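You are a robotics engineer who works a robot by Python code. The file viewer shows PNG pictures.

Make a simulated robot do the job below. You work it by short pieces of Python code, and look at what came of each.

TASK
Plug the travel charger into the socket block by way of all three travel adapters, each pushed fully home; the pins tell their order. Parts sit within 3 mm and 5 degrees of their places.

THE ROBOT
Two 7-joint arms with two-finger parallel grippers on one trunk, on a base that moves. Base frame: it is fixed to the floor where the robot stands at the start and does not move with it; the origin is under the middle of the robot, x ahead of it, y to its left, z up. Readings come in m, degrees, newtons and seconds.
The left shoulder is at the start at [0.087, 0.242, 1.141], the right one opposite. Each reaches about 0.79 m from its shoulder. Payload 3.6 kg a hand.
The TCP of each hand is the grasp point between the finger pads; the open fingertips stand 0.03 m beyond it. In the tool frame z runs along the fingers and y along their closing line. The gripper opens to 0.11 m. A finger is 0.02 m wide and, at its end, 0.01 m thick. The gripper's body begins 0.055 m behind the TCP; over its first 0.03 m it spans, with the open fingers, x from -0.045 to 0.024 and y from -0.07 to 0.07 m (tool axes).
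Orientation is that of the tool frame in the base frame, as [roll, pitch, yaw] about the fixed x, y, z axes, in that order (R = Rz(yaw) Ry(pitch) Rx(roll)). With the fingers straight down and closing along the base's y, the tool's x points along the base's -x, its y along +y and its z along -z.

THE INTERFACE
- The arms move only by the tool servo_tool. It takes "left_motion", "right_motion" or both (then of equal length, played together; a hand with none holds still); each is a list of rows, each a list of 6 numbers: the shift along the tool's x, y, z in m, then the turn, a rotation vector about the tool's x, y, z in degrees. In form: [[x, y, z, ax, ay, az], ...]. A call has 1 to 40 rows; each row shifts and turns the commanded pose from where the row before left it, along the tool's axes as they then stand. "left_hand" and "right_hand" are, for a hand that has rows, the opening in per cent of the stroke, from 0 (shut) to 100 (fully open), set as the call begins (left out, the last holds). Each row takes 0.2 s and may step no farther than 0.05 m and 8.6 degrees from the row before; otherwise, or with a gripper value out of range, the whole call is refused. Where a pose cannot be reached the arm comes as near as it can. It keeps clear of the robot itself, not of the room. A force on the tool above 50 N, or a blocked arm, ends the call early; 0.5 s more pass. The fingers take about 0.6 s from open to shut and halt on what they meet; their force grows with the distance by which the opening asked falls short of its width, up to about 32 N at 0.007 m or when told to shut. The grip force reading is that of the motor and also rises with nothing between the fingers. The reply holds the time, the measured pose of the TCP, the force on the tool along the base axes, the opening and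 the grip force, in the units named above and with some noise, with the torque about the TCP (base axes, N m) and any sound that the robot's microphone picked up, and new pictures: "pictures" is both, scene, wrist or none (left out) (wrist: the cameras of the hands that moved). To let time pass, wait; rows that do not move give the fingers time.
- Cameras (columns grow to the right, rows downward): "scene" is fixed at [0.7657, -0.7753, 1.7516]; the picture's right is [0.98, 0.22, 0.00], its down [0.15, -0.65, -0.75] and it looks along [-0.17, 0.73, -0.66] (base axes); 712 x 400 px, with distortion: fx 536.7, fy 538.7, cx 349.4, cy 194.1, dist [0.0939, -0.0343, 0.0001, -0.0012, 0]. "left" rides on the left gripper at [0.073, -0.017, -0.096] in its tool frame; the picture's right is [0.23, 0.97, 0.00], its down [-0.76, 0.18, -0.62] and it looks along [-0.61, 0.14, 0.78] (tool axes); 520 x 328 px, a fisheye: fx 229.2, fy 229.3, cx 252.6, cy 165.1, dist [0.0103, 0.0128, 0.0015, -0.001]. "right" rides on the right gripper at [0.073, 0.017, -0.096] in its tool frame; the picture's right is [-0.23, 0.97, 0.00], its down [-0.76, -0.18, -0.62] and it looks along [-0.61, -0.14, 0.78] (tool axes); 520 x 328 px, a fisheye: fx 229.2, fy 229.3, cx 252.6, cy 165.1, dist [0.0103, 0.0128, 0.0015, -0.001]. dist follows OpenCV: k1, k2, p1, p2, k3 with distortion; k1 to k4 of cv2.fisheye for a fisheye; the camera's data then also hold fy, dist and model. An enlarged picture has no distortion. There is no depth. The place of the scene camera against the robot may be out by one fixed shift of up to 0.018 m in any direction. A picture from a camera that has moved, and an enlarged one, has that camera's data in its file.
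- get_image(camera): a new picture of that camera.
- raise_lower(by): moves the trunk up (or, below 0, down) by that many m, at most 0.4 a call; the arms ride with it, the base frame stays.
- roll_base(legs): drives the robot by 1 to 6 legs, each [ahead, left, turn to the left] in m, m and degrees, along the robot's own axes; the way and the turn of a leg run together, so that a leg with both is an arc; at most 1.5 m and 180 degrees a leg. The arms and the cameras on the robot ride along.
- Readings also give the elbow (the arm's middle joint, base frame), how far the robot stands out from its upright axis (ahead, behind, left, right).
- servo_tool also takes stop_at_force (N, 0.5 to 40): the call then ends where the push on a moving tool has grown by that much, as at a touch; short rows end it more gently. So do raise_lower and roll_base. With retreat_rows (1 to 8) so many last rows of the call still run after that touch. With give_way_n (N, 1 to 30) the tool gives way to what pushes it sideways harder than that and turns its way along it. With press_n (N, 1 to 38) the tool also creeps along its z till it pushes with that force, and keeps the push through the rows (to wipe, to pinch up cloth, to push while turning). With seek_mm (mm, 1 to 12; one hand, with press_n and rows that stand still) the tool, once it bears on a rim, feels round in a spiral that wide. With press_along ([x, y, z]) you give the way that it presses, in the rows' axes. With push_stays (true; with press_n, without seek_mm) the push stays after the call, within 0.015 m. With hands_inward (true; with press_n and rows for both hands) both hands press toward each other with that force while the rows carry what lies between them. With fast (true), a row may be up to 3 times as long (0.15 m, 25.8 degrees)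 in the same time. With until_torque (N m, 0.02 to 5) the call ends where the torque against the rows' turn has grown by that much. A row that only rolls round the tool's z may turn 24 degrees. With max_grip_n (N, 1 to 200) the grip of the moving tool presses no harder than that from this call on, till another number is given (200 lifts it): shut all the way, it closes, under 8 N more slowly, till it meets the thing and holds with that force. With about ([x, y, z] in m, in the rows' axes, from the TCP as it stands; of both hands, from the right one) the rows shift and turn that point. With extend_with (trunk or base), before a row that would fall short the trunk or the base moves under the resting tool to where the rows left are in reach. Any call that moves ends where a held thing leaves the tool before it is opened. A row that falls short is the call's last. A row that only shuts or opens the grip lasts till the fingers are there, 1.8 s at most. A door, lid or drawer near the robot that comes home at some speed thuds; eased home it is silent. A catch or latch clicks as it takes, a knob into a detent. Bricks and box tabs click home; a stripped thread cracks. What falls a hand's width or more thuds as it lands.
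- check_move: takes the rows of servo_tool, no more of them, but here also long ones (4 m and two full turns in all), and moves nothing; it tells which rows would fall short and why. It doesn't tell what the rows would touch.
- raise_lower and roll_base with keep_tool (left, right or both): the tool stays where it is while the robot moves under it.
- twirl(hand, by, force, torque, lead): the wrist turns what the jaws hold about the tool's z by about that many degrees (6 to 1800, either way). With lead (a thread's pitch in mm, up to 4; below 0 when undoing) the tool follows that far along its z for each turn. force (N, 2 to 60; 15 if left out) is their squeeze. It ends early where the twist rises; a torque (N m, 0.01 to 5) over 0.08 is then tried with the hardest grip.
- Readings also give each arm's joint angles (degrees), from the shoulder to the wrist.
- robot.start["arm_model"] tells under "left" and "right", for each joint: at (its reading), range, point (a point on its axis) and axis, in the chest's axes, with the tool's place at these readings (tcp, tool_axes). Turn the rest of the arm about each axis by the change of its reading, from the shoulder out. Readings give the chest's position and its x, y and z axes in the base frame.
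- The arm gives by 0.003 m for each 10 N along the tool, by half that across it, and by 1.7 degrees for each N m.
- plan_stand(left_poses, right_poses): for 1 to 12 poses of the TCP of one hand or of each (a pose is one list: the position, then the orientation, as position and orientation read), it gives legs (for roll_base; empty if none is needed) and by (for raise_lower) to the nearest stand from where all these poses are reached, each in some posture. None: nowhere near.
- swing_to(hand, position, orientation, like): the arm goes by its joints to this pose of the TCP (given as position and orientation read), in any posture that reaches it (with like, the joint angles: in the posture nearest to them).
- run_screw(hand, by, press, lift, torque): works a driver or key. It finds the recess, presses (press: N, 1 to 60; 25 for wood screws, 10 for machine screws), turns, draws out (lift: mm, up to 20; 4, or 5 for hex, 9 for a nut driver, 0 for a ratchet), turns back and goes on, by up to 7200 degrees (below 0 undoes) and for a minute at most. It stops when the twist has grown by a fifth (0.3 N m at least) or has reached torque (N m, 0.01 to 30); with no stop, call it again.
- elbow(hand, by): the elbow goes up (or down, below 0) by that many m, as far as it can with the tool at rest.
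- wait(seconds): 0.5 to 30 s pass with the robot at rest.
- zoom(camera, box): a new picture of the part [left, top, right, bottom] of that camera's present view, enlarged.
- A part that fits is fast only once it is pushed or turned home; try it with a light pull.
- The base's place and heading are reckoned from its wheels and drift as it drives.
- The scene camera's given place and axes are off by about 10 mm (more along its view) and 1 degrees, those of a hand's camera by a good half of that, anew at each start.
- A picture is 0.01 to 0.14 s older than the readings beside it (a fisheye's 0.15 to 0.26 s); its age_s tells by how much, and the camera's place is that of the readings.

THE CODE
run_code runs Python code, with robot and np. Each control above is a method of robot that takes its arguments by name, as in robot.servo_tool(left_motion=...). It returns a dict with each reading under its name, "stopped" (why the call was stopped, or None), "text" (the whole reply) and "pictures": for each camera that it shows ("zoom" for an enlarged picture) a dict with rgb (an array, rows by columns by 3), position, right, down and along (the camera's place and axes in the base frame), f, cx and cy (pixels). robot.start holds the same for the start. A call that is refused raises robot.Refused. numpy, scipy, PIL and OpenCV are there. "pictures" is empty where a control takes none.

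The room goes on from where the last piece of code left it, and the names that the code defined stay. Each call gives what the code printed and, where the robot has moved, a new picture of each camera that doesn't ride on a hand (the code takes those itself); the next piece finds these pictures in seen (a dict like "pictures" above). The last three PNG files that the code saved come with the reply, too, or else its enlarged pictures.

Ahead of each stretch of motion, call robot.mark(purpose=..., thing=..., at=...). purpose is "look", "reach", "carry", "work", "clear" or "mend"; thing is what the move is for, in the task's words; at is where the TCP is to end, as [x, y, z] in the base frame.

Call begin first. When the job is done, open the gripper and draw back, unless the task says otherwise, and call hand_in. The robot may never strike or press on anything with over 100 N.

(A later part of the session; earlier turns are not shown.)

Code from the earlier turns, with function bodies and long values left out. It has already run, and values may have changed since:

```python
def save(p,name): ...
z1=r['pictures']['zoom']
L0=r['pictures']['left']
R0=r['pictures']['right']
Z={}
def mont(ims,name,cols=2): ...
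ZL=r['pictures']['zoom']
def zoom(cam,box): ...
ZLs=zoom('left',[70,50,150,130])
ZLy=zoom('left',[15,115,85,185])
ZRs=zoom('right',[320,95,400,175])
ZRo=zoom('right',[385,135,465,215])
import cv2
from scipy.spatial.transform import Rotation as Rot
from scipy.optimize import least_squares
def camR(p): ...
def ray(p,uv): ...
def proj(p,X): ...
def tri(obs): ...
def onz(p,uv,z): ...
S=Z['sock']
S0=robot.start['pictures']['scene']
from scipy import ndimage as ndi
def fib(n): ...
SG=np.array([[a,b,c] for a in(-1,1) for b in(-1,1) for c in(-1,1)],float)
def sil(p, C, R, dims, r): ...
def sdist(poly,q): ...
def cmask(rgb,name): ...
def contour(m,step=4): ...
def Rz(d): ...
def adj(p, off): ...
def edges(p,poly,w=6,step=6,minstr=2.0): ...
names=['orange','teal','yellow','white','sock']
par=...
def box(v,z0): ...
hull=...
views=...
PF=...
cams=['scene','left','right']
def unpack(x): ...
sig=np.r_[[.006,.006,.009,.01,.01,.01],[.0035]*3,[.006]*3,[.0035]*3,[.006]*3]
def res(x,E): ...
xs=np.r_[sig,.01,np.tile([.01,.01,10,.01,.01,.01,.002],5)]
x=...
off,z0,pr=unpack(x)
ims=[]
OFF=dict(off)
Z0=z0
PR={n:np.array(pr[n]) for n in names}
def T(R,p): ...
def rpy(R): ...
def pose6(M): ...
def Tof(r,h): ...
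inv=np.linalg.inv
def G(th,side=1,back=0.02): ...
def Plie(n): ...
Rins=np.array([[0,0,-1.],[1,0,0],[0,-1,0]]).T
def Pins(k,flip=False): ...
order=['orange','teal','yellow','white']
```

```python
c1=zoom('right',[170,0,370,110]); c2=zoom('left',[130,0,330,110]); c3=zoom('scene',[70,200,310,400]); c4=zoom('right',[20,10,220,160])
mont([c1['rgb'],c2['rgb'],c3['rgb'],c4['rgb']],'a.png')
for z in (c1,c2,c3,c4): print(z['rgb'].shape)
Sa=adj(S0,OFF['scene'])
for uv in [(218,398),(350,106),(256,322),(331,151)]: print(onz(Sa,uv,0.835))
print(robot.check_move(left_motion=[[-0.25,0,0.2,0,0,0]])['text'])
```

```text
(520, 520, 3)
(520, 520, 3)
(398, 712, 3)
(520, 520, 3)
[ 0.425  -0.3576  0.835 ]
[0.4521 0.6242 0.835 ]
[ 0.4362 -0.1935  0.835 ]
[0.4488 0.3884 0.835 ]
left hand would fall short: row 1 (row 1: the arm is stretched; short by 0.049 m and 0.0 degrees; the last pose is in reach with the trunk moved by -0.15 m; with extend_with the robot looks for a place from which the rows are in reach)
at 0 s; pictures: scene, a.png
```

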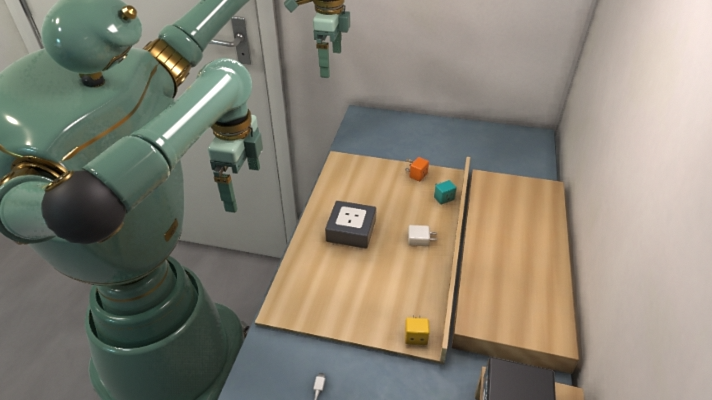

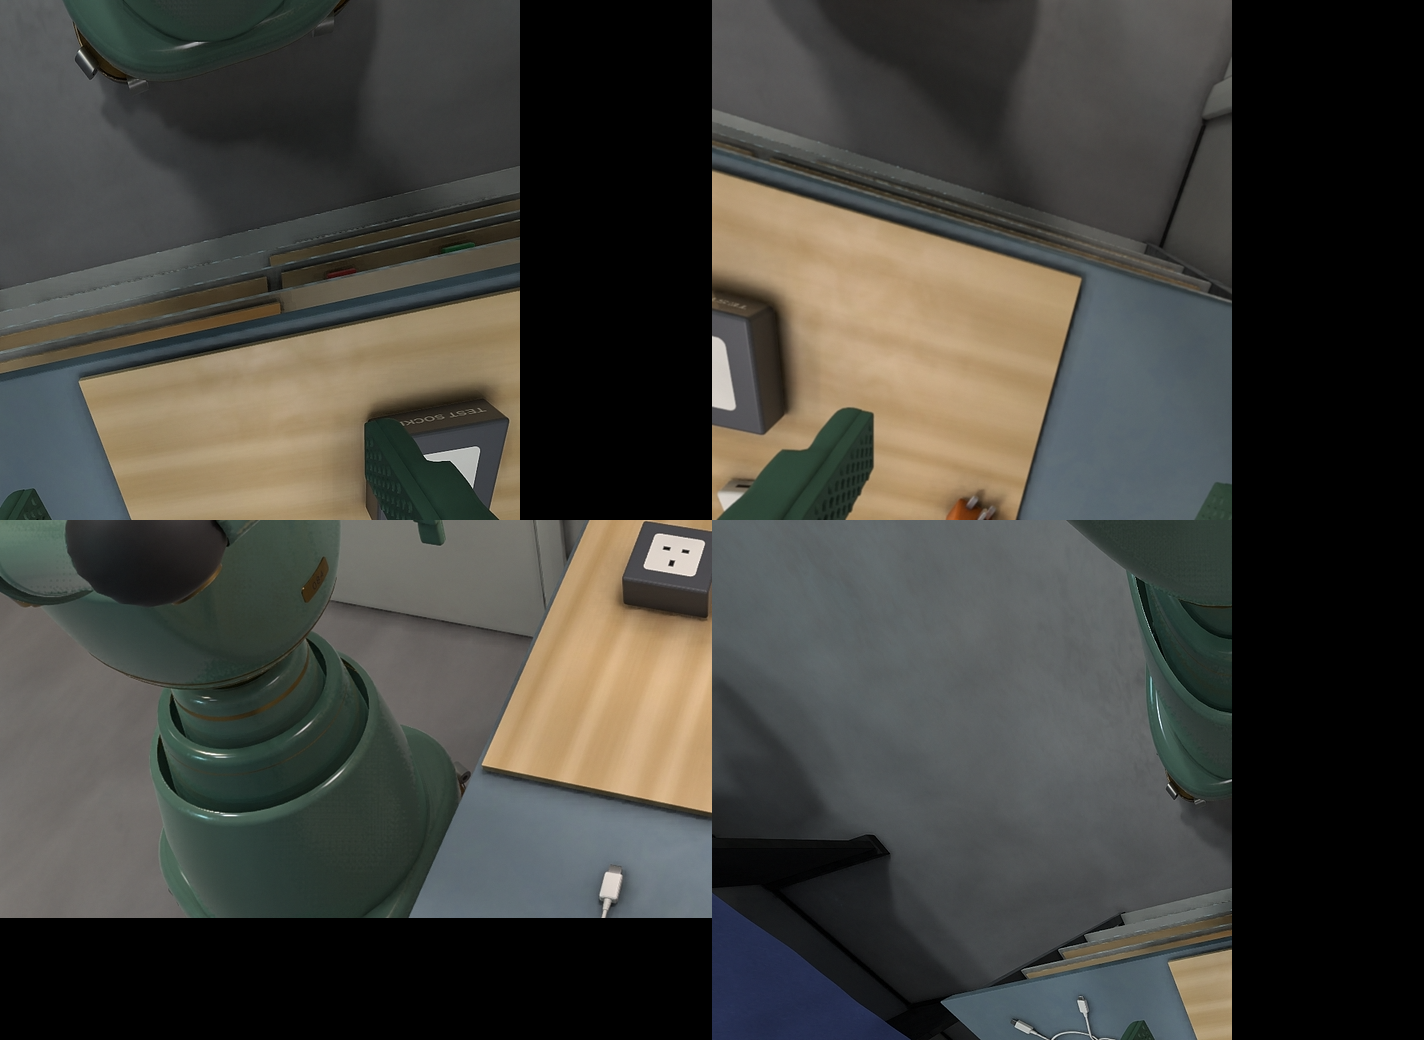

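```python
c1a=adj(c1,OFF['right']); c2a=adj(c2,OFF['left'])
for uv in [(240,68),(160,80),(135,91),(325,34),(85,75)]: print('base',onz(c1a,uv,0.05),onz(c1a,uv,0.15))
for uv in [(260,226),(10,286),(510,169)]: print('shelf',onz(c1a,uv,0.0),onz(c1a,uv,0.1),onz(c1a,uv,0.2))
for uv in [(10,372),(260,316),(510,260)]: print('top',onz(c1a,uv,0.81),onz(c1a,uv,0.835))
for uv in [(10,113),(430,243)]: print('shelfL',onz(c2a,uv,0.0),onz(c2a,uv,0.1),onz(c2a,uv,0.2))
AM=robot.start['arm_model']
def fk(h,q,full=False):
    m=AM[h]; M=np.eye(4); pts=[];axs=[]
    for i in range(7):
        a=np.array(m['axis'][i]);a/=np.linalg.norm(a); p=np.array(m['point'][i])
        pts.append(M[:3,:3]@p+M[:3,3]); axs.append(M[:3,:3]@a)
        R=Rot.from_rotvec(a*np.radians(q[i]-m['at'][i])).as_matrix(); M=M@T(R,p-R@p)
    A=np.array(m['tool_axes']).T; u,_,vt=np.linalg.svd(A); M=M@T(u@vt,m['tcp'])
    return (M,np.array(pts),np.array(axs)) if full else M
def chest(r):
    A=np.array(r['chest axes']).T; u,_,vt=np.linalg.svd(A); return T(u@vt,r['chest position'])
C0=chest(robot.start)
for h in ('left','right'): print(pose6(C0@fk(h,robot.start[h+'_joint angles'])))
def ik(h,Mc,q0,it=60,margin=4):
    rg=np.array(AM[h]['range']); lo,hi=rg[:,0]+margin,rg[:,1]-margin; q=np.clip(np.array(q0,float),lo,hi)
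    for _ in range(it):
        M,P,A=fk(h,q,True); e=np.r_[Mc[:3,3]-M[:3,3],0.25*Rot.from_matrix(Mc[:3,:3]@M[:3,:3].T).as_rotvec()]
        if np.linalg.norm(e)<2e-4: break
        J=np.vstack([np.cross(A,M[:3,3]-P).T,0.25*A.T]); W=np.ones(7)
        for _2 in range(3):
            Jw=J*W; dq=np.degrees(Jw.T@np.linalg.solve(Jw@Jw.T+1e-4*np.eye(6),e))*W
            bad=((q<=lo+1e-6)&(dq<0))|((q>=hi-1e-6)&(dq>0))
            if not bad.any(): break
            W[bad]=0
        q=np.clip(q+dq*min(1,15/(np.abs(dq).max()+1e-9)),lo,hi)
    return q,np.linalg.norm(e)
```

```text
base [0.1926 0.0197 0.05  ] [0.2041 0.0126 0.15  ]
base [ 0.1761 -0.127   0.05  ] [ 0.1889 -0.1217  0.15  ]
base [ 0.18   -0.1767  0.05  ] [ 0.1926 -0.1671  0.15  ]
base [0.1834 0.1733 0.05  ] [0.1956 0.1532 0.15  ]
base [ 0.14   -0.2598  0.05  ] [ 0.1559 -0.2432  0.15  ]
shelf [0.4419 0.0242 0.    ] [0.4326 0.0171 0.1   ] [0.4233 0.0099 0.2   ]
shelf [ 0.4315 -0.5815  0.    ] [ 0.423  -0.5393  0.1   ] [ 0.4146 -0.4972  0.2   ]
shelf [0.4562 0.5507 0.    ] [0.4457 0.5007 0.1   ] [0.4353 0.4507 0.2   ]
top [ 0.4277 -0.2739  0.81  ] [ 0.4218 -0.2613  0.835 ]
top [ 0.4297 -0.0429  0.81  ] [ 0.4236 -0.0441  0.835 ]
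top [0.4314 0.1563 0.81  ] [0.4252 0.1432 0.835 ]
shelfL [ 0.4342 -0.3129  0.    ] [ 0.4313 -0.2624  0.1   ] [ 0.4284 -0.2119  0.2   ]
shelfL [0.4518 0.6016 0.    ] [0.4475 0.5796 0.1   ] [0.4432 0.5576 0.2   ]
[0.4654115233625743, 0.3462945561895135, 1.1675575241242198, 179.98348360721295, 0.028019893415623942, -179.87663222151755]
[0.40114499952369986, -0.08387471369440178, 1.1317602065626589, -179.97583732191345, -0.08491437547600464, -179.90236778517772]
at 0 s; pictures: none, as the robot has not moved
```

```python
import time
rng=np.random.default_rng(0)
def Cat(bx,by,hd): return T(Rz(hd),[bx,by,0])@C0
def interp(A,B,s):
    dR=Rot.from_matrix(A[:3,:3].T@B[:3,:3]).as_rotvec()
    return T(A[:3,:3]@Rot.from_rotvec(dR*s).as_matrix(),A[:3,3]*(1-s)+B[:3,3]*s)
def up(M,dz): M=M.copy(); M[2,3]+=dz; return M
def follow(h,C,q,way,n=8):
    out=[];worst=0
    for A,B in zip(way[:-1],way[1:]):
        for s in np.linspace(0,1,n+1)[1:]:
            q,e=ik(h,inv(C)@interp(A,B,s),q,it=25); worst=max(worst,e)
        out.append((np.round(q).astype(int).tolist(),round(worst,3))); worst=0
    return out
t0=time.time()
for st in [(0.18,0,0)]:
  C=Cat(*st)
  for h,ks in (('left',(0,1)),('right',(2,3))):
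    q0=robot.start[h+'_joint angles']; M0=C@fk(h,q0)
    for side in (1,-1):
      for k in ks:
        n=order[k]; th=10 if n=='white' else 28
        A=Plie(n)@G(th,side); B=Pins(k)@G(th,side)
        print(st,h,side,n,follow(h,C,q0,[M0,up(A,.08),A,up(A,.08),up(B,.06),B])[1::1])
print(time.time()-t0)
```

```text
(0.18, 0, 0) left 1 orange [([106, 32, -119, 65, 148, -119, 46], np.float64(0.0)), ([116, 33, -121, 68, 159, -128, 51], np.float64(0.0)), ([155, -19, -143, 106, 160, -86, 168], np.float64(0.118)), ([146, -19, -143, 102, 160, -87, 168], np.float64(0.136))]
(0.18, 0, 0) left 1 teal [([100, 10, -114, 39, 141, -124, 20], np.float64(0.0)), ([109, 12, -115, 44, 152, -134, 27], np.float64(0.0)), ([159, -19, -143, 108, 160, -87, 168], np.float64(0.111)), ([151, -19, -143, 105, 160, -86, 168], np.float64(0.125))]
(0.18, 0, 0) left -1 orange [([109, 29, -143, 51, 160, -92, 168], np.float64(0.16)), ([119, 31, -143, 56, 160, -97, 168], np.float64(0.162)), ([91, 7, -103, 97, 160, 160, 92], np.float64(0.316)), ([83, 2, -105, 85, 160, 160, 94], np.float64(0.192))]
(0.18, 0, 0) left -1 teal [([94, -3, -139, 6, 160, -118, 168], np.float64(0.08)), ([101, -3, -135, 6, 160, -127, 168], np.float64(0.072)), ([94, -19, -94, 6, 160, 160, 44], np.float64(0.513)), ([85, -19, -95, 6, 160, 160, 51], np.float64(0.243))]
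(0.18, 0, 0) right 1 yellow [([93, 38, -94, 74, -90, 81, -93], np.float64(0.0)), ([102, 40, -94, 77, -89, 89, -92], np.float64(0.0)), ([133, 23, -126, 124, -95, -7, -158], np.float64(0.0)), ([109, 30, -112, 122, -114, 11, -164], np.float64(0.0))]
(0.18, 0, 0) right 1 white [([95, -7, -97, 63, -128, 92, 37], np.float64(0.0)), ([104, -6, -94, 65, -124, 99, 34], np.float64(0.0)), ([49, 17, -39, 126, -122, 68, 146], np.float64(0.0)), ([41, 20, -42, 123, -120, 62, 137], np.float64(0.0))]
(0.18, 0, 0) right -1 yellow [([119, 35, -143, 107, -131, 11, -168], np.float64(0.151)), ([130, 36, -143, 114, -126, 16, -168], np.float64(0.154)), ([166, -11, -128, 90, -160, -57, -168], np.float64(0.272)), ([166, -19, -131, 94, -160, -45, -168], np.float64(0.292))]
(0.18, 0, 0) right -1 white [([102, -9, -108, 63, -113, 83, -139], np.float64(0.0)), ([111, -7, -105, 65, -109, 90, -143], np.float64(0.0)), ([69, 32, -61, 126, -107, 39, -19], np.float64(0.0)), ([62, 33, -65, 123, -105, 34, -29], np.float64(0.0))]
5.582505226135254
at 0 s; pictures: none, as the robot has not moved
```

```python
def sols(h,Mc,N=25):
    rg=np.array(AM[h]['range']); out=[]
    for _ in range(N):
        q,e=ik(h,Mc,rng.uniform(rg[:,0],rg[:,1]),it=50)
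        if e<1e-3: out.append(q)
    return out
C=Cat(.18,0,0)
for side in (1,-1):
    ss=sols('left',inv(C)@Pins(0)@G(28,side),30)
    print(side,len(ss))
    for q in ss[:12]: print(np.round(q), (C@np.r_[fk('left',q,True)[1][3],1])[:3])
for st in [(0.18,0.2,0),(0.17,0.2,15),(0.18,0.3,0),(0.14,0.12,30)]:
    C=Cat(*st); h='right'; q0=robot.start[h+'_joint angles']; M0=C@fk(h,q0)
    for k in range(4):
        n=order[k]; th=10 if n=='white' else 28
        A=Plie(n)@G(th,1); B=Pins(k)@G(th,1)
        print(st,n,[(a,float(b)) for a,b in follow(h,C,q0,[M0,up(A,.08),A,up(A,.08),up(B,.06),B])[1::3]])
```

```text
1 3
[ 110.  -16. -125.   87. -138.  154.  -63.] [0.5593 0.1353 1.1734]
[ 115.  -19. -130.   87. -122.  141.  -54.] [0.5499 0.1192 1.1936]
[ 115.  -19. -130.   87. -122.  141.  -54.] [0.5499 0.1192 1.1937]
-1 3
[ 111.  -16. -126.   87. -136.  153.  119.] [0.5585 0.1337 1.1757]
[ 112.  -17. -127.   87. -131.  149.  121.] [0.556  0.1292 1.1816]
[ 111.  -16. -127.   87. -134.  151.  120.] [0.5575 0.1319 1.1782]
(0.18, 0.2, 0) orange [([91, -19, -90, 25, -108, 112, -150], 0.021), ([118, 56, -143, 122, -160, -25, -123], 0.03)]
(0.18, 0.2, 0) teal [([94, -18, -131, 6, -57, 106, -143], 0.021), ([123, 56, -143, 124, -160, -26, -118], 0.146)]
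(0.18, 0.2, 0) yellow [([97, 49, -102, 54, -83, 95, -129], 0.0), ([128, 56, -143, 125, -160, -28, -112], 0.041)]
(0.18, 0.2, 0) white [([96, 28, -96, 94, -131, 91, 33], 0.0), ([42, 67, -41, 126, -55, 50, 97], 0.0)]
(0.17, 0.2, 15) orange [([96, 8, -102, 51, -89, 100, -135], 0.0), ([110, 82, -143, 129, -160, -21, -138], 0.085)]
(0.17, 0.2, 15) teal [([95, 22, -97, 55, -88, 91, -115], 0.0), ([116, 84, -143, 140, -137, 0, -168], 0.1)]
(0.17, 0.2, 15) yellow [([103, 75, -111, 68, -80, 90, -127], 0.0), ([121, 82, -143, 140, -132, 0, -168], 0.114)]
(0.17, 0.2, 15) white [([156, -19, -143, 140, -150, 37, -168], 0.274), ([36, 102, -53, 134, -160, -43, -110], 0.0)]
(0.18, 0.3, 0) orange [([97, -3, -105, 43, -89, 107, -149], 0.0), ([114, 67, -143, 106, -160, -57, -113], 0.064)]
(0.18, 0.3, 0) teal [([95, 6, -101, 35, -88, 102, -136], 0.0), ([119, 67, -143, 106, -160, -61, -106], 0.129)]
(0.18, 0.3, 0) yellow [([92, 35, -112, 7, -83, 120, -168], 0.005), ([125, 67, -143, 106, -160, -66, -98], 0.138)]
(0.18, 0.3, 0) white [([96, 43, -97, 99, -129, 88, 24], 0.0), ([66, 85, -70, 117, -31, 64, 64], 0.0)]
(0.14, 0.12, 30) orange [([96, 18, -100, 49, -88, 99, -131], 0.0), ([16, 105, -49, 137, -149, -17, -143], 0.006)]
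(0.14, 0.12, 30) teal [([94, 34, -96, 58, -87, 88, -108], 0.0), ([21, 110, -49, 140, -150, -18, -136], 0.013)]
(0.14, 0.12, 30) yellow [([119, 94, -123, 80, -85, 88, -117], 0.0), ([27, 114, -49, 140, -160, -23, -118], 0.016)]
(0.14, 0.12, 30) white [([159, -19, -143, 140, -123, 35, -168], 0.298), ([62, 110, -82, 140, -153, -33, -123], 0.01)]
at 0 s; pictures: none, as the robot has not moved
```

```python
def rowof(A,B):
    D=inv(A)@B; return [float(v) for v in np.r_[D[:3,3],Rot.from_matrix(D[:3,:3]).as_rotvec(degrees=True)]]
def chk(h,way,st=(0,0,0),M0=None):
    Bm=inv(T(Rz(st[2]),[st[0],st[1],0]))
    w=[Tof(robot.start,h) if M0 is None else M0]+[Bm@m for m in way]
    return robot.check_move(**{h+'_motion':[rowof(a,b) for a,b in zip(w[:-1],w[1:])]})
def job(k,th,side=1,flip=False):
    n=order[k]; A=Plie(n)@G(th,side); B=Pins(k,flip)@G(th,side); return [up(A,.08),A,up(A,.08),up(B,.06),B]
t0=time.time()
r=chk('right',job(0,28),(0.14,0.05,30)); print(r.keys(),r['text'],time.time()-t0)
for st in [(0.15,0.0,30),(0.15,0.05,20),(0.18,0.1,10),(0.12,0,45),(0.15,0.05,30),(0.13,0.05,40)]:
    for k in range(4):
        print(st,k,chk('right',job(k,10 if k==3 else 25),st)['text'][:260])
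print(time.time()-t0)
```

```text
dict_keys(['stopped', 'text', 'right hand would fall short', 'pictures']) right hand would fall short: row 2, 4, 5 (row 2: the arm is stretched; short by 0.062 m and 0.0 degrees; another posture of the arm reaches the last pose; with extend_with the robot looks for a place from which the rows are in reach) 0.45757055282592773
(0.15, 0.0, 30) 0 right hand would fall short: row 1, 2, 3 (row 1: the arm is stretched; short by 0.032 m and 6.0 degrees; another posture of the arm reaches the last pose; with extend_with the robot looks for a place from which the rows are in reach)
(0.15, 0.0, 30) 1 right hand would fall short: row 4 (row 4: joint 4 at its end (1 is at the shoulder); short by 0.017 m and 8.0 degrees; another posture of the arm reaches the last pose; with extend_with the robot looks for a place from which the rows are in reach)
(0.15, 0.0, 30) 2 right hand would fall short: row 4, 5 (row 4: joint 4 at its end (1 is at the shoulder); short by 0.122 m and 66.0 degrees; another posture of the arm reaches the last pose; with extend_with the robot looks for a place from which the rows are in reach)
(0.15, 0.0, 30) 3 right hand would fall short: row 1, 2, 3, 4, 5 (row 1: joint 7 at its end (1 is at the shoulder); short by 0.203 m and 124.0 degrees; another posture of the arm reaches the last pose; with extend_with the robot looks for a place from which the rows are in reac
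(0.15, 0.05, 20) 0 right hand would fall short: row 1, 2, 3, 4 (row 1: the arm is stretched; short by 0.043 m and 7.0 degrees; another posture of the arm reaches the last pose; with extend_with the robot looks for a place from which the rows are in reach)
(0.15, 0.05, 20) 1 right hand would fall short: row 1, 2, 3 (row 1: the arm is stretched; short by 0.008 m and 2.0 degrees; another posture of the arm reaches the last pose; with extend_with the robot looks for a place from which the rows are in reach)
(0.15, 0.05, 20) 2 right hand would fall short: row 4 (row 4: joint 7 at its end (1 is at the shoulder); short by 0.037 m and 20.0 degrees; another posture of the arm reaches the last pose; with extend_with the robot looks for a place from which the rows are in reach)
(0.15, 0.05, 20) 3 right hand would fall short: row 1, 2, 3, 4, 5 (row 1: joint 7 at its end (1 is at the shoulder); short by 0.193 m and 134.0 degrees; another posture of the arm reaches the last pose; with extend_with the robot looks for a place from which the rows are in reac
(0.18, 0.1, 10) 0 right hand would fall short: row 1, 2, 3 (row 1: joint 2 at its end (1 is at the shoulder); short by 0.029 m and 4.0 degrees; another posture of the arm reaches the last pose; with extend_with the robot looks for a place from which the rows are in reach)
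(0.18, 0.1, 10) 1 right hand would fall short: row 2 (row 2: the arm is stretched; short by 0.029 m and 0.0 degrees; another posture of the arm reaches the last pose; with extend_with the robot looks for a place from which the rows are in reach)
(0.18, 0.1, 10) 2 right hand would fall short: row 4, 5 (row 4: joint 7 at its end (1 is at the shoulder); short by 0.059 m and 34.0 degrees; another posture of the arm reaches the last pose; with extend_with the robot looks for a place from which the rows are in reach)
(0.18, 0.1, 10) 3 right hand would fall short: row 1, 2, 3, 4, 5 (row 1: joint 7 at its end (1 is at the shoulder); short by 0.175 m and 141.0 degrees; another posture of the arm reaches the last pose; with extend_with the robot looks for a place from which the rows are in reac
(0.12, 0, 45) 0 right hand would fall short: row 4, 5 (row 4: joint 4 at its end (1 is at the shoulder); short by 0.056 m and 25.0 degrees; another posture of the arm reaches the last pose; with extend_with the robot looks for a place from which the rows are in reach)
(0.12, 0, 45) 1 right hand would fall short: row 4, 5 (row 4: joint 4 at its end (1 is at the shoulder); short by 0.057 m and 31.0 degrees; another posture of the arm reaches the last pose; with extend_with the robot looks for a place from which the rows are in reach)
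(0.12, 0, 45) 2 right hand would fall short: row 4, 5 (row 4: joint 4 at its end (1 is at the shoulder); short by 0.121 m and 66.0 degrees; the last pose is in reach with the trunk moved by 0.05 m; with extend_with the robot looks for a place from which the rows are in reach)
(0.12, 0, 45) 3 right hand would fall short: row 1, 2, 3, 4, 5 (row 1: joint 7 at its end (1 is at the shoulder); short by 0.268 m and 112.0 degrees; the last pose is in reach with the trunk moved by 0.05 m; with extend_with the robot looks for a place from which the rows are
(0.15, 0.05, 30) 0 right hand would fall short: row 4, 5 (row 4: joint 4 at its end (1 is at the shoulder); short by 0.041 m and 19.0 degrees; another posture of the arm reaches the last pose; with extend_with the robot looks for a place from which the rows are in reach)
(0.15, 0.05, 30) 1 right hand would fall short: row 4, 5 (row 4: joint 4 at its end (1 is at the shoulder); short by 0.043 m and 23.0 degrees; another posture of the arm reaches the last pose; with extend_with the robot looks for a place from which the rows are in reach)
(0.15, 0.05, 30) 2 right hand would fall short: row 4, 5 (row 4: joint 4 at its end (1 is at the shoulder); short by 0.112 m and 61.0 degrees; the last pose is in reach with the trunk moved by 0.05 m; with extend_with the robot looks for a place from which the rows are in reach)
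(0.15, 0.05, 30) 3 right hand would fall short: row 1, 2, 3, 4, 5 (row 1: joint 7 at its end (1 is at the shoulder); short by 0.213 m and 124.0 degrees; the last pose is in reach with the trunk moved by 0.05 m; with extend_with the robot looks for a place from which the rows are
(0.13, 0.05, 40) 0 right hand would fall short: row 4, 5 (row 4: joint 4 at its end (1 is at the shoulder); short by 0.07 m and 32.0 degrees; another posture of the arm reaches the last pose; with extend_with the robot looks for a place from which the rows are in reach)
(0.13, 0.05, 40) 1 right hand would fall short: row 4, 5 (row 4: joint 4 at its end (1 is at the shoulder); short by 0.065 m and 36.0 degrees; another posture of the arm reaches the last pose; with extend_with the robot looks for a place from which the rows are in reach)
(0.13, 0.05, 40) 2 right hand would fall short: row 4, 5 (row 4: joint 4, 7 at its end (1 is at the shoulder); short by 0.102 m and 55.0 degrees; the last pose is in reach with the trunk moved by 0.05 m; with extend_with the robot looks for a place from which the rows are in rea
(0.13, 0.05, 40) 3 right hand would fall short: row 1, 2, 3, 4, 5 (row 1: joint 7 at its end (1 is at the shoulder); short by 0.257 m and 117.0 degrees; the last pose is in reach with the trunk moved by 0.05 m; with extend_with the robot looks for a place from which the rows are
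8.263285398483276
at 0 s; pictures: scene
```

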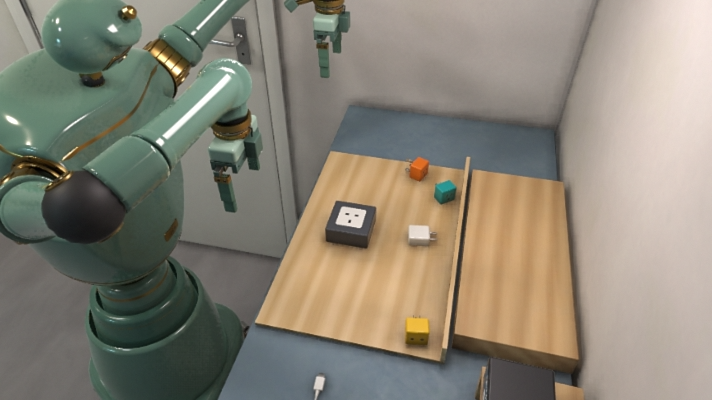

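```python
for uv in [(453,245),(492,120)]: print('wall',onz(c2a,uv,0.0))
for uv in [(185,242),(283,258)]: print('door',onz(Sa,uv,0.0))
print('handle',onz(Sa,(222,42),1.0),onz(Sa,(222,42),1.05))
def bfk(h,Q):
    m=AM[h];N=len(Q);R=np.tile(np.eye(3),(N,1,1));t=np.zeros((N,3));P=[];A=[]
    for i in range(7):
        a=np.array(m['axis'][i]);a=a/np.linalg.norm(a);p=np.array(m['point'][i])
        P.append(R@p+t);A.append(R@a)
        K=np.array([[0,-a[2],a[1]],[a[2],0,-a[0]],[-a[1],a[0],0]]);an=np.radians(Q[:,i]-m['at'][i])[:,None,None]
        Ri=np.eye(3)+np.sin(an)*K+(1-np.cos(an))*(K@K)
        t=t+np.einsum('nij,nj->ni',R,p-Ri@p);R=R@Ri
    u,_,vt=np.linalg.svd(np.array(m['tool_axes']).T)
    return R@(u@vt),R@np.array(m['tcp'])+t,np.stack(P,1),np.stack(A,1)
def bik(h,Ms,Q,it=40,center=0.15):
    rg=np.array(AM[h]['range']);lo,hi=rg[:,0]+4,rg[:,1]-4;mid=(lo+hi)/2;Q=np.clip(Q.copy(),lo,hi)
    for k in range(it):
        R,t,P,A=bfk(h,Q)
        e=np.c_[Ms[:,:3,3]-t,0.25*Rot.from_matrix(Ms[:,:3,:3]@R.transpose(0,2,1)).as_rotvec()]
        J=np.concatenate([np.cross(A,t[:,None]-P),0.25*A],2).transpose(0,2,1)
        g=np.exp(-(Q-lo)/15)-np.exp(-(hi-Q)/15)
        W=np.ones_like(Q)
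        for _ in range(2):
            Jw=J*W[:,None,:];Ji=Jw.transpose(0,2,1)@np.linalg.inv(Jw@Jw.transpose(0,2,1)+1e-4*np.eye(6))
            z=g*W*center*(k<it-6)
            dq=np.degrees(np.einsum('nij,nj->ni',Ji,e-np.einsum('nij,nj->ni',Jw,z))+z)
            W=W*~(((Q<=lo+1e-6)&(dq<0))|((Q>=hi-1e-6)&(dq>0)))
        Q=np.clip(Q+dq*np.minimum(1,15/(np.abs(dq).max(1)+1e-9))[:,None],lo,hi)
    return Q,np.linalg.norm(e,axis=1),np.minimum(Q-lo,hi-Q).min(1)+4
stands=[(bx,by,hd) for hd,bxs in ((0,(.10,.14,.18)),(10,(.13,.17)),(20,(.12,.16)),(30,(.10,.145))) for bx in bxs for by in (0,.05,.1,.15,.2,.25)]
Cs=np.array([inv(Cat(*s)) for s in stands])
def scan(M,q0):
    return bik('right',Cs@M,np.tile(np.array(q0,float),(len(Cs),1)))
tab={}
for side in (1,-1):
    d=0 if side==1 else 180
    for k,n in enumerate(order):
        th=10 if k==3 else 27
        qp=[96,15,-100,50,-89,100,[-135,-115,-95,30][k]+(d if k<3 else -d)]; qi=[90,40,-95,122,-114,25,-160+d]
        a=scan(Plie(n)@G(th,side),qp); a2=scan(up(Plie(n)@G(th,side),.06),qp); b=scan(Pins(k)@G(th,side),qi); b2=scan(up(Pins(k)@G(th,side),.04),qi)
        f=lambda a:np.where(a[1]<1e-3,a[2],-a[1]*1000)
        tab[side,k]=(np.minimum(f(a),f(a2)),np.minimum(f(b),f(b2)))
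for i,s in enumerate(stands):
    print(s,' | '.join(' '.join('%4d/%4d'%(tab[side,k][0][i],tab[side,k][1][i]) for k in range(4)) for side in (1,-1)))
```

```text
wall [0.4433 0.6562 0.    ]
wall [0.221  0.6491 0.    ]
door [-0.3136  0.6691 -0.    ]
door [0.1393 0.6668 0.    ]
handle [0.0531 0.6362 1.    ] [0.1002 0.5429 1.05  ]
(0.1, 0, 0) -279/  17 -185/  16   30/  15   -9/  28 | -279/  40 -185/  39   30/  38   -9/  36
(0.1, 0.05, 0) -234/  13 -144/  12   25/  12   13/  24 | -234/  37 -144/  35   25/  34   10/  33
(0.1, 0.1, 0) -188/   9 -111/   8   -1/   8   24/  20 | -188/  35 -111/  33   -1/  32   13/  32
(0.1, 0.15, 0) -143/   5  -94/   4  -14/   4   33/  17 | -143/  34  -94/  32  -14/  31   13/  32
(0.1, 0.2, 0) -100/   4  -80/   4  -28/  -3   41/  13 | -100/  35  -80/  34  -28/  33   11/  34
(0.1, 0.25, 0)  -65/ -10  -68/ -15  -45/ -18   43/   9 |  -65/  38  -68/  36  -45/  35    8/  37
(0.14, 0, 0) -274/  22 -180/  21   53/  19   10/  27 | -274/  31 -180/  29   53/  28    9/  27
(0.14, 0.05, 0) -225/  16 -133/  14   54/  13   20/  24 | -225/  27 -133/  26   54/  25   20/  24
(0.14, 0.1, 0) -177/   9  -90/   8   49/   8   29/  20 | -177/  25  -90/  23   49/  22   23/  22
(0.14, 0.15, 0) -130/   4  -60/   4   41/   4   38/  15 | -130/  25  -60/  23   41/  22   22/  23
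(0.14, 0.2, 0)  -84/ -10  -46/ -16   26/ -20   41/   9 |  -84/  26  -46/  24   27/  23   20/  25
(0.14, 0.25, 0)  -41/ -28  -33/ -34  -13/ -38   41/   4 |  -41/  29  -33/  27  -13/  26   16/  28
(0.18, 0, 0) -153/  23 -170/  21   55/  20   15/  18 | -153/  23 -170/  21   55/  20   14/  18
(0.18, 0.05, 0) -114/  19 -121/  17   55/  16   24/  15 | -114/  19 -121/  17   55/  16   24/  15
(0.18, 0.1, 0)  -79/  11  -73/   9   54/   8   33/  14 |  -79/  16  -74/  15   54/  13   32/  13
(0.18, 0.15, 0)  -47/   4  -31/   4   53/  -3   40/  13 |  -47/  16  -31/  14   53/  13   30/  14
(0.18, 0.2, 0)  -19/ -23  -11/ -31   43/ -36   40/   5 |  -19/  17  -11/  15   51/  14   27/  16
(0.18, 0.25, 0)    7/ -46   18/ -54   30/ -58   40/  -9 |    7/  20   18/  18   40/  17   23/  19
(0.13, 0, 10) -171/  23  -90/  20   56/  16   27/  19 | -171/  23  -90/  21   56/  20   27/  19
(0.13, 0.05, 10) -126/  13  -69/   9   55/   7   37/  16 | -127/  20  -69/  18   55/  17   30/  16
(0.13, 0.1, 10)  -83/   4  -48/  -1   54/  -9   40/  14 |  -83/  18  -48/  16   54/  15   29/  15
(0.13, 0.15, 10)  -43/ -22  -30/ -32   48/ -41   40/   4 |  -43/  18  -30/  16   52/  15   27/  16
(0.13, 0.2, 10)  -19/ -47  -14/ -57   36/ -89   41/ -19 |  -19/  20  -14/  18   44/  17   24/  19
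(0.13, 0.25, 10)   14/ -62    9/ -72   18/-122   41/ -33 |   19/  24    9/  22   23/  21   19/  23
(0.17, 0, 10) -168/  15  -72/  13   56/  12   30/  11 | -168/  15  -72/  13   56/  12   30/  11
(0.17, 0.05, 10) -119/  11  -38/   9   56/   8   39/   8 | -119/  11  -38/   9   56/   8   38/   8
(0.17, 0.1, 10)  -68/   4  -16/  -4   55/ -12   39/   7 |  -68/  10  -16/   8   55/   6   37/   7
(0.17, 0.15, 10)   -9/ -27   20/ -38   54/ -54   39/ -10 |   -9/  10   20/   8   54/   7   35/   8
(0.17, 0.2, 10)   19/ -57   33/ -85   45/-108   38/ -37 |   19/  12   33/  10   52/   9   30/  11
(0.17, 0.25, 10)   30/ -78   43/-116   33/-138   36/-120 |   31/  16   43/  14   50/  13   25/  15
(0.12, 0, 20)  -90/  15  -60/  14   56/   8   40/  12 |  -90/  15  -60/  14   56/  12   35/  12
(0.12, 0.05, 20)  -64/   4  -37/ -65   56/ -18   40/  10 |  -64/  13  -37/  11   56/  10   35/  10
(0.12, 0.1, 20)  -36/ -26  -16/ -38   55/ -47   40/ -15 |  -36/  12  -16/  10   55/   9   33/  10
(0.12, 0.15, 20)   -9/ -61   18/ -72   48/ -88   39/-116 |   -9/  13   18/  11   54/  10   30/  12
(0.12, 0.2, 20)   26/ -57   37/ -74   37/  13   38/  15 |   32/  16   37/  14   51/  13   25/  15
(0.12, 0.25, 20)   30/  21   45/  19   21/  16   38/  17 |   43/  21   45/  19   34/  18   19/  21
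(0.16, 0, 20)  -73/   8  -31/   6   50/   4   39/   4 |  -73/   8  -31/   6   50/   4   38/   4
(0.16, 0.05, 20)  -35/   5  -13/ -11   53/ -14   39/  -7 |  -35/   5  -13/  -2   53/  -7   37/  -7
(0.16, 0.1, 20)   -7/ -23   34/ -37   55/ -51   38/ -23 |   -6/   4   34/  -5   55/ -10   37/  -9
(0.16, 0.15, 20)   28/ -57   45/ -73   54/ -88   34/   4 |   28/   5   45/  -1   54/  -5   34/   4
(0.16, 0.2, 20)   40/   9   53/   6   44/   5   30/   7 |   40/   8   53/   6   53/   5   30/   7
(0.16, 0.25, 20)   42/  13   53/  11   31/  10   29/  13 |   49/  13   53/  11   52/  10   23/  13
(0.1, 0, 30)  -66/   4  -36/  -5   56/ -11   40/   7 |  -66/  11  -36/   9   56/   8   37/   8
(0.1, 0.05, 30)  -37/ -25  -14/ -33   55/ -46   40/   7 |  -37/  10  -14/   8   55/   7   35/   7
(0.1, 0.1, 30)   -9/ -37   25/   8   54/ -79   38/   8 |   -9/  10   25/   8   54/   7   32/   8
(0.1, 0.15, 30)   29/  13   41/  11   43/   9   37/  11 |   36/  13   41/  11   53/   9   27/  11
(0.1, 0.2, 30)   34/  17   49/  15   31/  14   36/  16 |   49/  17   49/  15   48/  14   21/  16
(0.1, 0.25, 30)   34/  22   47/  17   12/  12   35/  21 |   49/  22   52/  20   26/  19   13/  22
(0.145, 0, 30)  -37/  -3   -2/ -12   47/ -70   39/ -18 |  -37/  -3   -2/ -12   47/ -17   38/ -18
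(0.145, 0.05, 30)   -4/ -21   41/ -39   51/ -53   36/ -21 |   -4/  -9   41/ -18   51/ -23   37/ -21
(0.145, 0.1, 30)   36/  -7   54/ -16   50/ -90   32/ -16 |   36/  -7   54/ -16   50/ -21   32/ -16
(0.145, 0.15, 30)   46/   4   54/  -6   49/ -11   28/  -3 |   48/   4   54/  -6   49/ -11   28/  -3
(0.145, 0.2, 30)   47/   8   54/   6   38/   5   25/   8 |   51/   8   54/   6   48/   5   25/   8
(0.145, 0.25, 30)   46/  14   54/  12   25/   8   24/  15 |   51/  14   54/  12   49/  11   18/  15
at 0 s; pictures: none, as the robot has not moved
```

```python
def seq(st,ths=(28,28,28,5),ks=range(4)):
    M0=T(Rz(st[2]),[st[0],st[1],0])@Tof(robot.start,'right')
    w=[]; 
    for k in ks:
        j=job(k,ths[k],-1)
        if k==0:
            w.append(T(Rz(-110)@M0[:3,:3],(M0[:3,3]+j[0][:3,3])/2))
        B=j[-1]; w+=j+[B@T(np.eye(3),[0,0,-.07])]
    return w
for st in [(0.10,0.15,30),(0.10,0.18,28),(0.11,0.2,22),(0.12,0.2,20),(0.13,0.22,14),(0.13,0.25,10),(0.08,0.15,35),(0.07,0.13,40)]:
    print(st,chk('right',seq(st),st)['text'][:230])
st=(0.10,0.17,28); C=Cat(*st)
for k in range(4):
    th=5 if k==3 else 28
    for M,q0 in ((Plie(order[k])@G(th,-1),[96,15,-100,50,-89,100,[45,65,85,-150][k]]),(Pins(k)@G(th,-1),[90,40,-95,122,-114,25,20])):
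        Q,e,m=bik('right',(inv(C)@M)[None],np.array([q0],float),it=60); P=bfk('right',Q)[2][0]
        print(k,np.round(Q[0]),m.round(),'elbow',(C@np.r_[P[3],1])[:3],'wrist',(C@np.r_[P[5],1])[:3])
```

```text
(0.1, 0.15, 30) every row is in reach
(0.1, 0.18, 28) every row is in reach
(0.11, 0.2, 22) every row is in reach
(0.12, 0.2, 20) every row is in reach
(0.13, 0.22, 14) every row is in reach
(0.13, 0.25, 10) every row is in reach
(0.08, 0.15, 35) every row is in reach
(0.07, 0.13, 40) every row is in reach
0 [ 94.  17. -96.  38. -96. 108.  35.] [36.] elbow [0.5881 0.0841 1.1013] wrist [0.7941 0.2814 1.052 ]
0 [  79.  102. -100.  126.  -33.   33. -106.] [18.] elbow [ 0.406  -0.2939  1.1491] wrist [ 0.5691 -0.1013  1.0071]
1 [ 92.  31. -92.  41. -92.  98.  55.] [39.] elbow [0.5999 0.0109 1.099 ] wrist [0.8392 0.167  1.052 ]
1 [ 84. 105. -98. 129. -41.  37. -96.] [15.] elbow [ 0.3902 -0.2996  1.152 ] wrist [ 0.5691 -0.1014  1.0401]
2 [ 85.  82. -90.  56. -84.  97.  46.] [54.] elbow [ 0.4925 -0.2411  1.1217] wrist [ 0.7724 -0.2672  1.0525]
2 [ 88. 107. -95. 131. -46.  42. -88.] [13.] elbow [ 0.3777 -0.3036  1.1526] wrist [ 0.5691 -0.1014  1.0731]
3 [ 104.   62. -107.   98. -120.   86. -147.] [25.] elbow [ 0.5653 -0.1521  1.1421] wrist [0.7129 0.0859 1.0688]
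3 [  76.  107.  -94.  126.   -1.   50. -137.] [18.] elbow [ 0.382  -0.3014  1.1667] wrist [ 0.5686 -0.1251  1.0328]
at 0 s; pictures: scene
```

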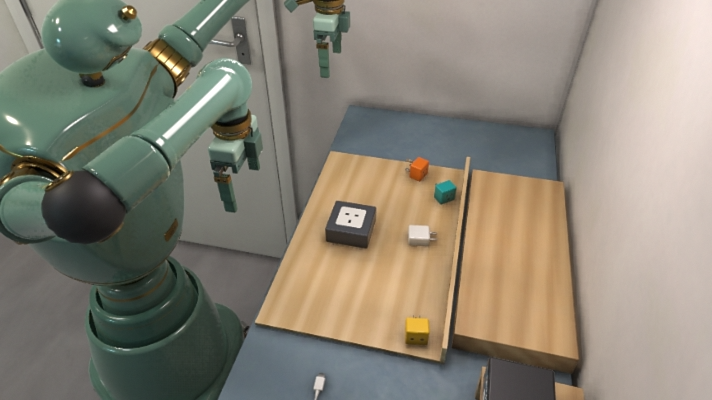

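```python
ST=(0.10,0.165,30); C=Cat(*ST)
CAM={'left':(np.array([.073,-.017,-.096]),),'right':(np.array([.073,.017,-.096]),)}
def camT(p): return T(camR(p),p['position'])
HE={'left':inv(Tof(robot.start,'left'))@camT(L0),'right':inv(Tof(robot.start,'right'))@camT(R0)}
print(HE)
qL0=np.array(robot.start['left_joint angles'])
cands=[];Ms=[]
for az in (-60,-45,-30,-15):
  for el in (10,25,40,55):
    for cx_,cy_,cz_ in [(0.38,0.34,1.10),(0.42,0.38,1.10),(0.36,0.30,1.12),(0.44,0.42,1.10)]:
      for side in (1,-1):
        z=Rz(az)@np.array([np.cos(np.radians(el)),0,-np.sin(np.radians(el))]); xx=side*(Rz(az)@np.array([np.sin(np.radians(el)),0,np.cos(np.radians(el))]))
        R=np.c_[xx,np.cross(z,xx),z]; M=T(R,np.array([cx_,cy_,cz_])-R@HE['left'][:3,3])
        K=M@HE['left']; p=dict(L0); p['position']=K[:3,3]; p['right'],p['down'],p['along']=K[:3,:3].T
        uv=proj(p,[[.573,.084,.88],[.573,.084,1.03]])
        if uv[:,1].max()>195 or uv[:,1].min()<15 or uv[:,0].min()<180 or uv[:,0].max()>330: continue
        cands.append((az,el,(cx_,cy_,cz_),side,uv.round().tolist())); Ms.append(M)
print(len(cands))
rg=np.array(AM['left']['range']); outs=[]
for c,M in zip(cands,Ms):
    Q0=np.clip(qL0+rng.normal(0,60,(24,7)),rg[:,0],rg[:,1])
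    Q,e,m=bik('left',np.tile(inv(C)@M,(24,1,1)),Q0,it=45,center=0.05); P=bfk('left',Q)[2]@C[:3,:3].T+C[:3,3]
    for i in np.where((e<1e-3)&(P[:,3,1]<0.54)&(m>8))[0]: outs.append((np.abs(Q[i]-qL0).max(),c,Q[i].round(),P[i,3].round(2),M))
outs.sort(key=lambda o:o[0])
seenc=set()
for o in outs:
    if str(o[1]) in seenc: continue
    seenc.add(str(o[1])); print(round(o[0]),o[1],o[2],o[3],o[4][:3,3].round(2))
    if len(seenc)>15: break
```

```text
{'left': array([[ 0.2266, -0.7598, -0.6094,  0.0734],
       [ 0.974 ,  0.1767,  0.142 , -0.0193],
       [-0.0002, -0.6257,  0.78  , -0.0968],
       [ 0.    ,  0.    ,  0.    ,  1.    ]]), 'right': array([[-0.2291, -0.7615, -0.6064,  0.0731],
       [ 0.9734, -0.1794, -0.1425,  0.0182],
       [-0.0003, -0.6229,  0.7823, -0.0956],
       [ 0.    ,  0.    ,  0.    ,  1.    ]])}
19
64 (-45, 55, (0.36, 0.3, 1.12), -1, [[236.0, 75.0], [219.0, 161.0]]) [  83.   -3.  -57.  119.  110. -124.   75.] [0.33 0.53 1.06] [0.46 0.23 1.08]
72 (-45, 40, (0.36, 0.3, 1.12), -1, [[250.0, 15.0], [230.0, 102.0]]) [  75.   -4.  -50.  125.   97. -118.   68.] [0.32 0.52 1.02] [0.46 0.23 1.11]
72 (-60, 40, (0.36, 0.3, 1.12), -1, [[299.0, 24.0], [287.0, 112.0]]) [  75.   -4.  -50.  123.  103. -111.   54.] [0.32 0.52 1.02] [0.44 0.2  1.11]
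73 (-45, 55, (0.38, 0.34, 1.1), -1, [[208.0, 84.0], [186.0, 172.0]]) [  74.   -1.  -50.  118.  110. -131.   68.] [0.31 0.54 1.02] [0.48 0.27 1.06]
75 (-60, 55, (0.42, 0.38, 1.1), -1, [[224.0, 93.0], [207.0, 178.0]]) [  72.   -1.  -45.  109.  117. -131.   46.] [0.31 0.54 1.01] [0.49 0.29 1.06]
75 (-60, 55, (0.38, 0.34, 1.1), -1, [[257.0, 94.0], [244.0, 182.0]]) [  72.   -3.  -49.  117.  116. -131.   57.] [0.32 0.52 1.01] [0.45 0.25 1.06]
81 (-60, 40, (0.42, 0.38, 1.1), -1, [[237.0, 33.0], [218.0, 118.0]]) [  66.   -1.  -38.  114.  109. -119.   36.] [0.3  0.53 0.98] [0.5  0.28 1.09]
83 (-60, 40, (0.44, 0.42, 1.1), -1, [[215.0, 37.0], [195.0, 117.0]]) [  65.   -2.  -30.  108.  113. -126.   32.] [0.3  0.53 0.98] [0.52 0.32 1.09]
83 (-45, 40, (0.38, 0.34, 1.1), -1, [[220.0, 25.0], [197.0, 112.0]]) [  64.   -4.  -42.  124.   98. -126.   59.] [0.3  0.51 0.97] [0.48 0.27 1.09]
84 (-60, 40, (0.38, 0.34, 1.1), -1, [[271.0, 36.0], [255.0, 124.0]]) [  64.   -6.  -41.  122.  107. -124.   48.] [0.3  0.5  0.97] [0.46 0.24 1.09]
104 (-60, 55, (0.36, 0.3, 1.12), -1, [[284.0, 82.0], [276.0, 169.0]]) [ 149.    4. -111.  118.  136.  -28.   12.] [0.24 0.52 1.37] [0.43 0.21 1.08]
at 0 s; pictures: none, as the robot has not moved
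```

```python
ST=(0.10,0.16,30); C=Cat(*ST); BM=T(Rz(ST[2]),[ST[0],ST[1],0])
A0=Plie('orange')@G(28,-1); pre=up(A0,0.13)
Q,e,m=bik('right',(inv(C)@pre)[None],np.array([[100,17,-96,38,-96,108,35.]]),it=60,center=0.03); qR=Q[0]; print(qR,e,m)
az,el=-53,53
z=Rz(az)@np.array([np.cos(np.radians(el)),0,-np.sin(np.radians(el))]); xx=-(Rz(az)@np.array([np.sin(np.radians(el)),0,np.cos(np.radians(el))]))
R=np.c_[xx,np.cross(z,xx),z]; ML=T(R,np.array([.365,.32,1.11])-R@HE['left'][:3,3])
Q,e,m=bik('left',(inv(C)@ML)[None],np.array([[78,-3,-53,119,110,-126,65.]]),it=60,center=0.0); qL=Q[0]; print(qL,e,m,(bfk('left',Q)[2]@C[:3,:3].T+C[:3,3])[0].round(3))
pR=pose6(inv(BM)@pre); pL=pose6(inv(BM)@ML); print(np.round(pR,3),np.round(pL,3))
LOG=[]
robot.mark(purpose='reach',thing='orange travel adapter',at=pR[:3])
r=robot.swing_to(hand='right',position=pR[:3],orientation=pR[3:],like=[float(v) for v in qR]); print(r['text'])
```

```text
[107.5421  21.3959 -97.3567  44.8758 -95.7974 120.2531  37.18  ] [0.] [42.8758]
[  76.31     -1.6654  -51.9704  120.4147  111.6065 -125.2171   64.0368] [0.] [21.3346] [[0.088 0.354 1.141]
 [0.054 0.412 1.141]
 [0.129 0.453 1.103]
 [0.322 0.53  1.029]
 [0.361 0.468 1.091]
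 [0.382 0.33  1.229]
 [0.402 0.303 1.185]]
[  0.608  -0.171   1.014 180.     28.    -53.042] [  0.343  -0.108   1.077 180.     37.     97.   ]
clock: 3.9
left_position: [0.4678, 0.348, 1.1667]
left_orientation: [-180.0, -0.1, -179.9]
left_ft_force: [-0.1, 0.7, -0.6]
left_torque: [0.01, -0.03, -0.02]
left_width: 0.1104
left_grasp_force: 0.1
left_joint angles: [148.5, 56.6, -113.6, 94.6, 165.0, -132.7, 85.1]
left_elbow: [0.2311, 0.4862, 1.2716]
right_position: [0.6077, -0.171, 1.0151]
right_orientation: [-179.6, 28.1, -52.9]
right_ft_force: [0.7, 0.0, 0.4]
right_torque: [0.03, -0.02, 0.02]
right_width: 0.1101
right_grasp_force: 0.1
right_joint angles: [110.0, 22.3, -100.6, 46.9, -91.6, 118.4, 38.4]
right_elbow: [0.386, -0.335, 1.1762]
trunk travel left (down, up): [-0.258, 0.505]
robot x, y, heading: [-0.0007, -0.0005, 0.0]
stands out: [0.716, 0.27, 0.561, 0.402]
chest position: [0.0699, 0.0005, 1.1385]
chest axes: [[0.981, 0.0, -0.194], [0.0, 1.0, -0.0001], [0.194, 0.0001, 0.981]]
at 4 s; pictures: scene
```

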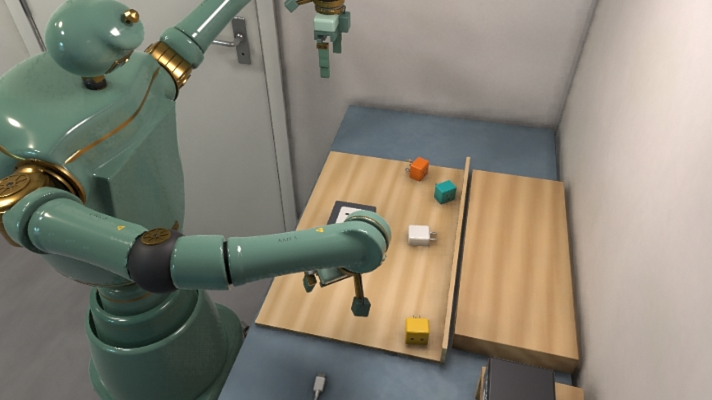

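```python
cur=r
PIC={}
def look(cam):
    return robot.get_image(camera=cam)['pictures'][cam]
def zoomat(cam,X,half=43,p=None):
    p=p or look(cam); uv=proj(adj(p,OFF[cam]),X)[0]; H,W=p['rgb'].shape[:2]
    hx,hy=(half,half) if cam!='scene' else (half*1.37,half*.77)
    cx=np.clip(uv[0],hx,W-hx); cy=np.clip(uv[1],hy,H-hy)
    z=zoom(cam,[cx-hx,cy-hy,cx+hx,cy+hy]); z['cam']=cam; return z
p=look('right'); print(inv(Tof(cur,'right'))@camT(p)); PIC['R1']=p
p2=look('right'); print(p['position'],p2['position'],p['along'],p2['along'])
PIC['R1s']=zoomat('right',[.573,.084,.88],43,p); PIC['R1y']=zoomat('right',Plie('yellow')[:3,3],50,p); PIC['R1w']=zoomat('right',Plie('white')[:3,3],35,p); PIC['R1o']=zoomat('right',[.74,.28,.866],35,p)
pl=look('left'); print(inv(Tof(cur,'left'))@camT(pl))
save(p,'r.png'); mont([PIC[k]['rgb'] for k in ('R1s','R1y','R1w','R1o')],'a.png',2)
robot.mark(purpose='clear',thing='left arm, tucked in from the wall with its camera toward the socket block',at=pL[:3])
cur=robot.swing_to(hand='left',position=pL[:3],orientation=pL[3:],like=[float(v) for v in qL]); print(cur['text'])
```

```text
[[-0.2277 -0.7615 -0.6068  0.0724]
 [ 0.9737 -0.1791 -0.1406  0.017 ]
 [-0.0016 -0.6229  0.7823 -0.0954]
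 [ 0.      0.      0.      1.    ]]
[ 0.6592 -0.2684  1.0651] [ 0.6592 -0.2684  1.0651] [-0.4284  0.8085 -0.4034] [-0.4284  0.8085 -0.4034]
[[ 0.2266 -0.7602 -0.6089  0.0733]
 [ 0.974   0.1767  0.1418 -0.0193]
 [-0.0002 -0.6252  0.7804 -0.0969]
 [ 0.      0.      0.      1.    ]]
clock: 6.2
left_position: [0.3439, -0.1077, 1.0765]
left_orientation: [179.8, 36.9, 96.8]
left_ft_force: [0.0, -0.4, 0.5]
left_torque: [0.01, 0.01, 0.04]
left_width: 0.1104
left_grasp_force: 0.0
left_joint angles: [90.6, 6.2, -62.1, 120.5, 108.9, -103.1, 58.1]
left_elbow: [0.4014, 0.2484, 1.0889]
right_position: [0.6072, -0.1711, 1.0149]
right_orientation: [-179.6, 28.0, -52.8]
right_ft_force: [-0.6, -1.0, -0.1]
right_torque: [0.01, 0.03, 0.02]
right_width: 0.1101
right_grasp_force: 0.0
right_joint angles: [110.1, 22.4, -100.6, 47.3, -91.6, 118.3, 38.6]
right_elbow: [0.3851, -0.3323, 1.1744]
trunk travel left (down, up): [-0.252, 0.511]
robot x, y, heading: [-0.0007, -0.0005, 0.0]
stands out: [0.715, 0.27, 0.324, 0.403]
chest position: [0.0712, -0.0013, 1.1393]
chest axes: [[0.9809, 0.0001, -0.1946], [0.0, 1.0, 0.0002], [0.1946, -0.0002, 0.9809]]
at 6 s; pictures: scene, r.png, a.png
```

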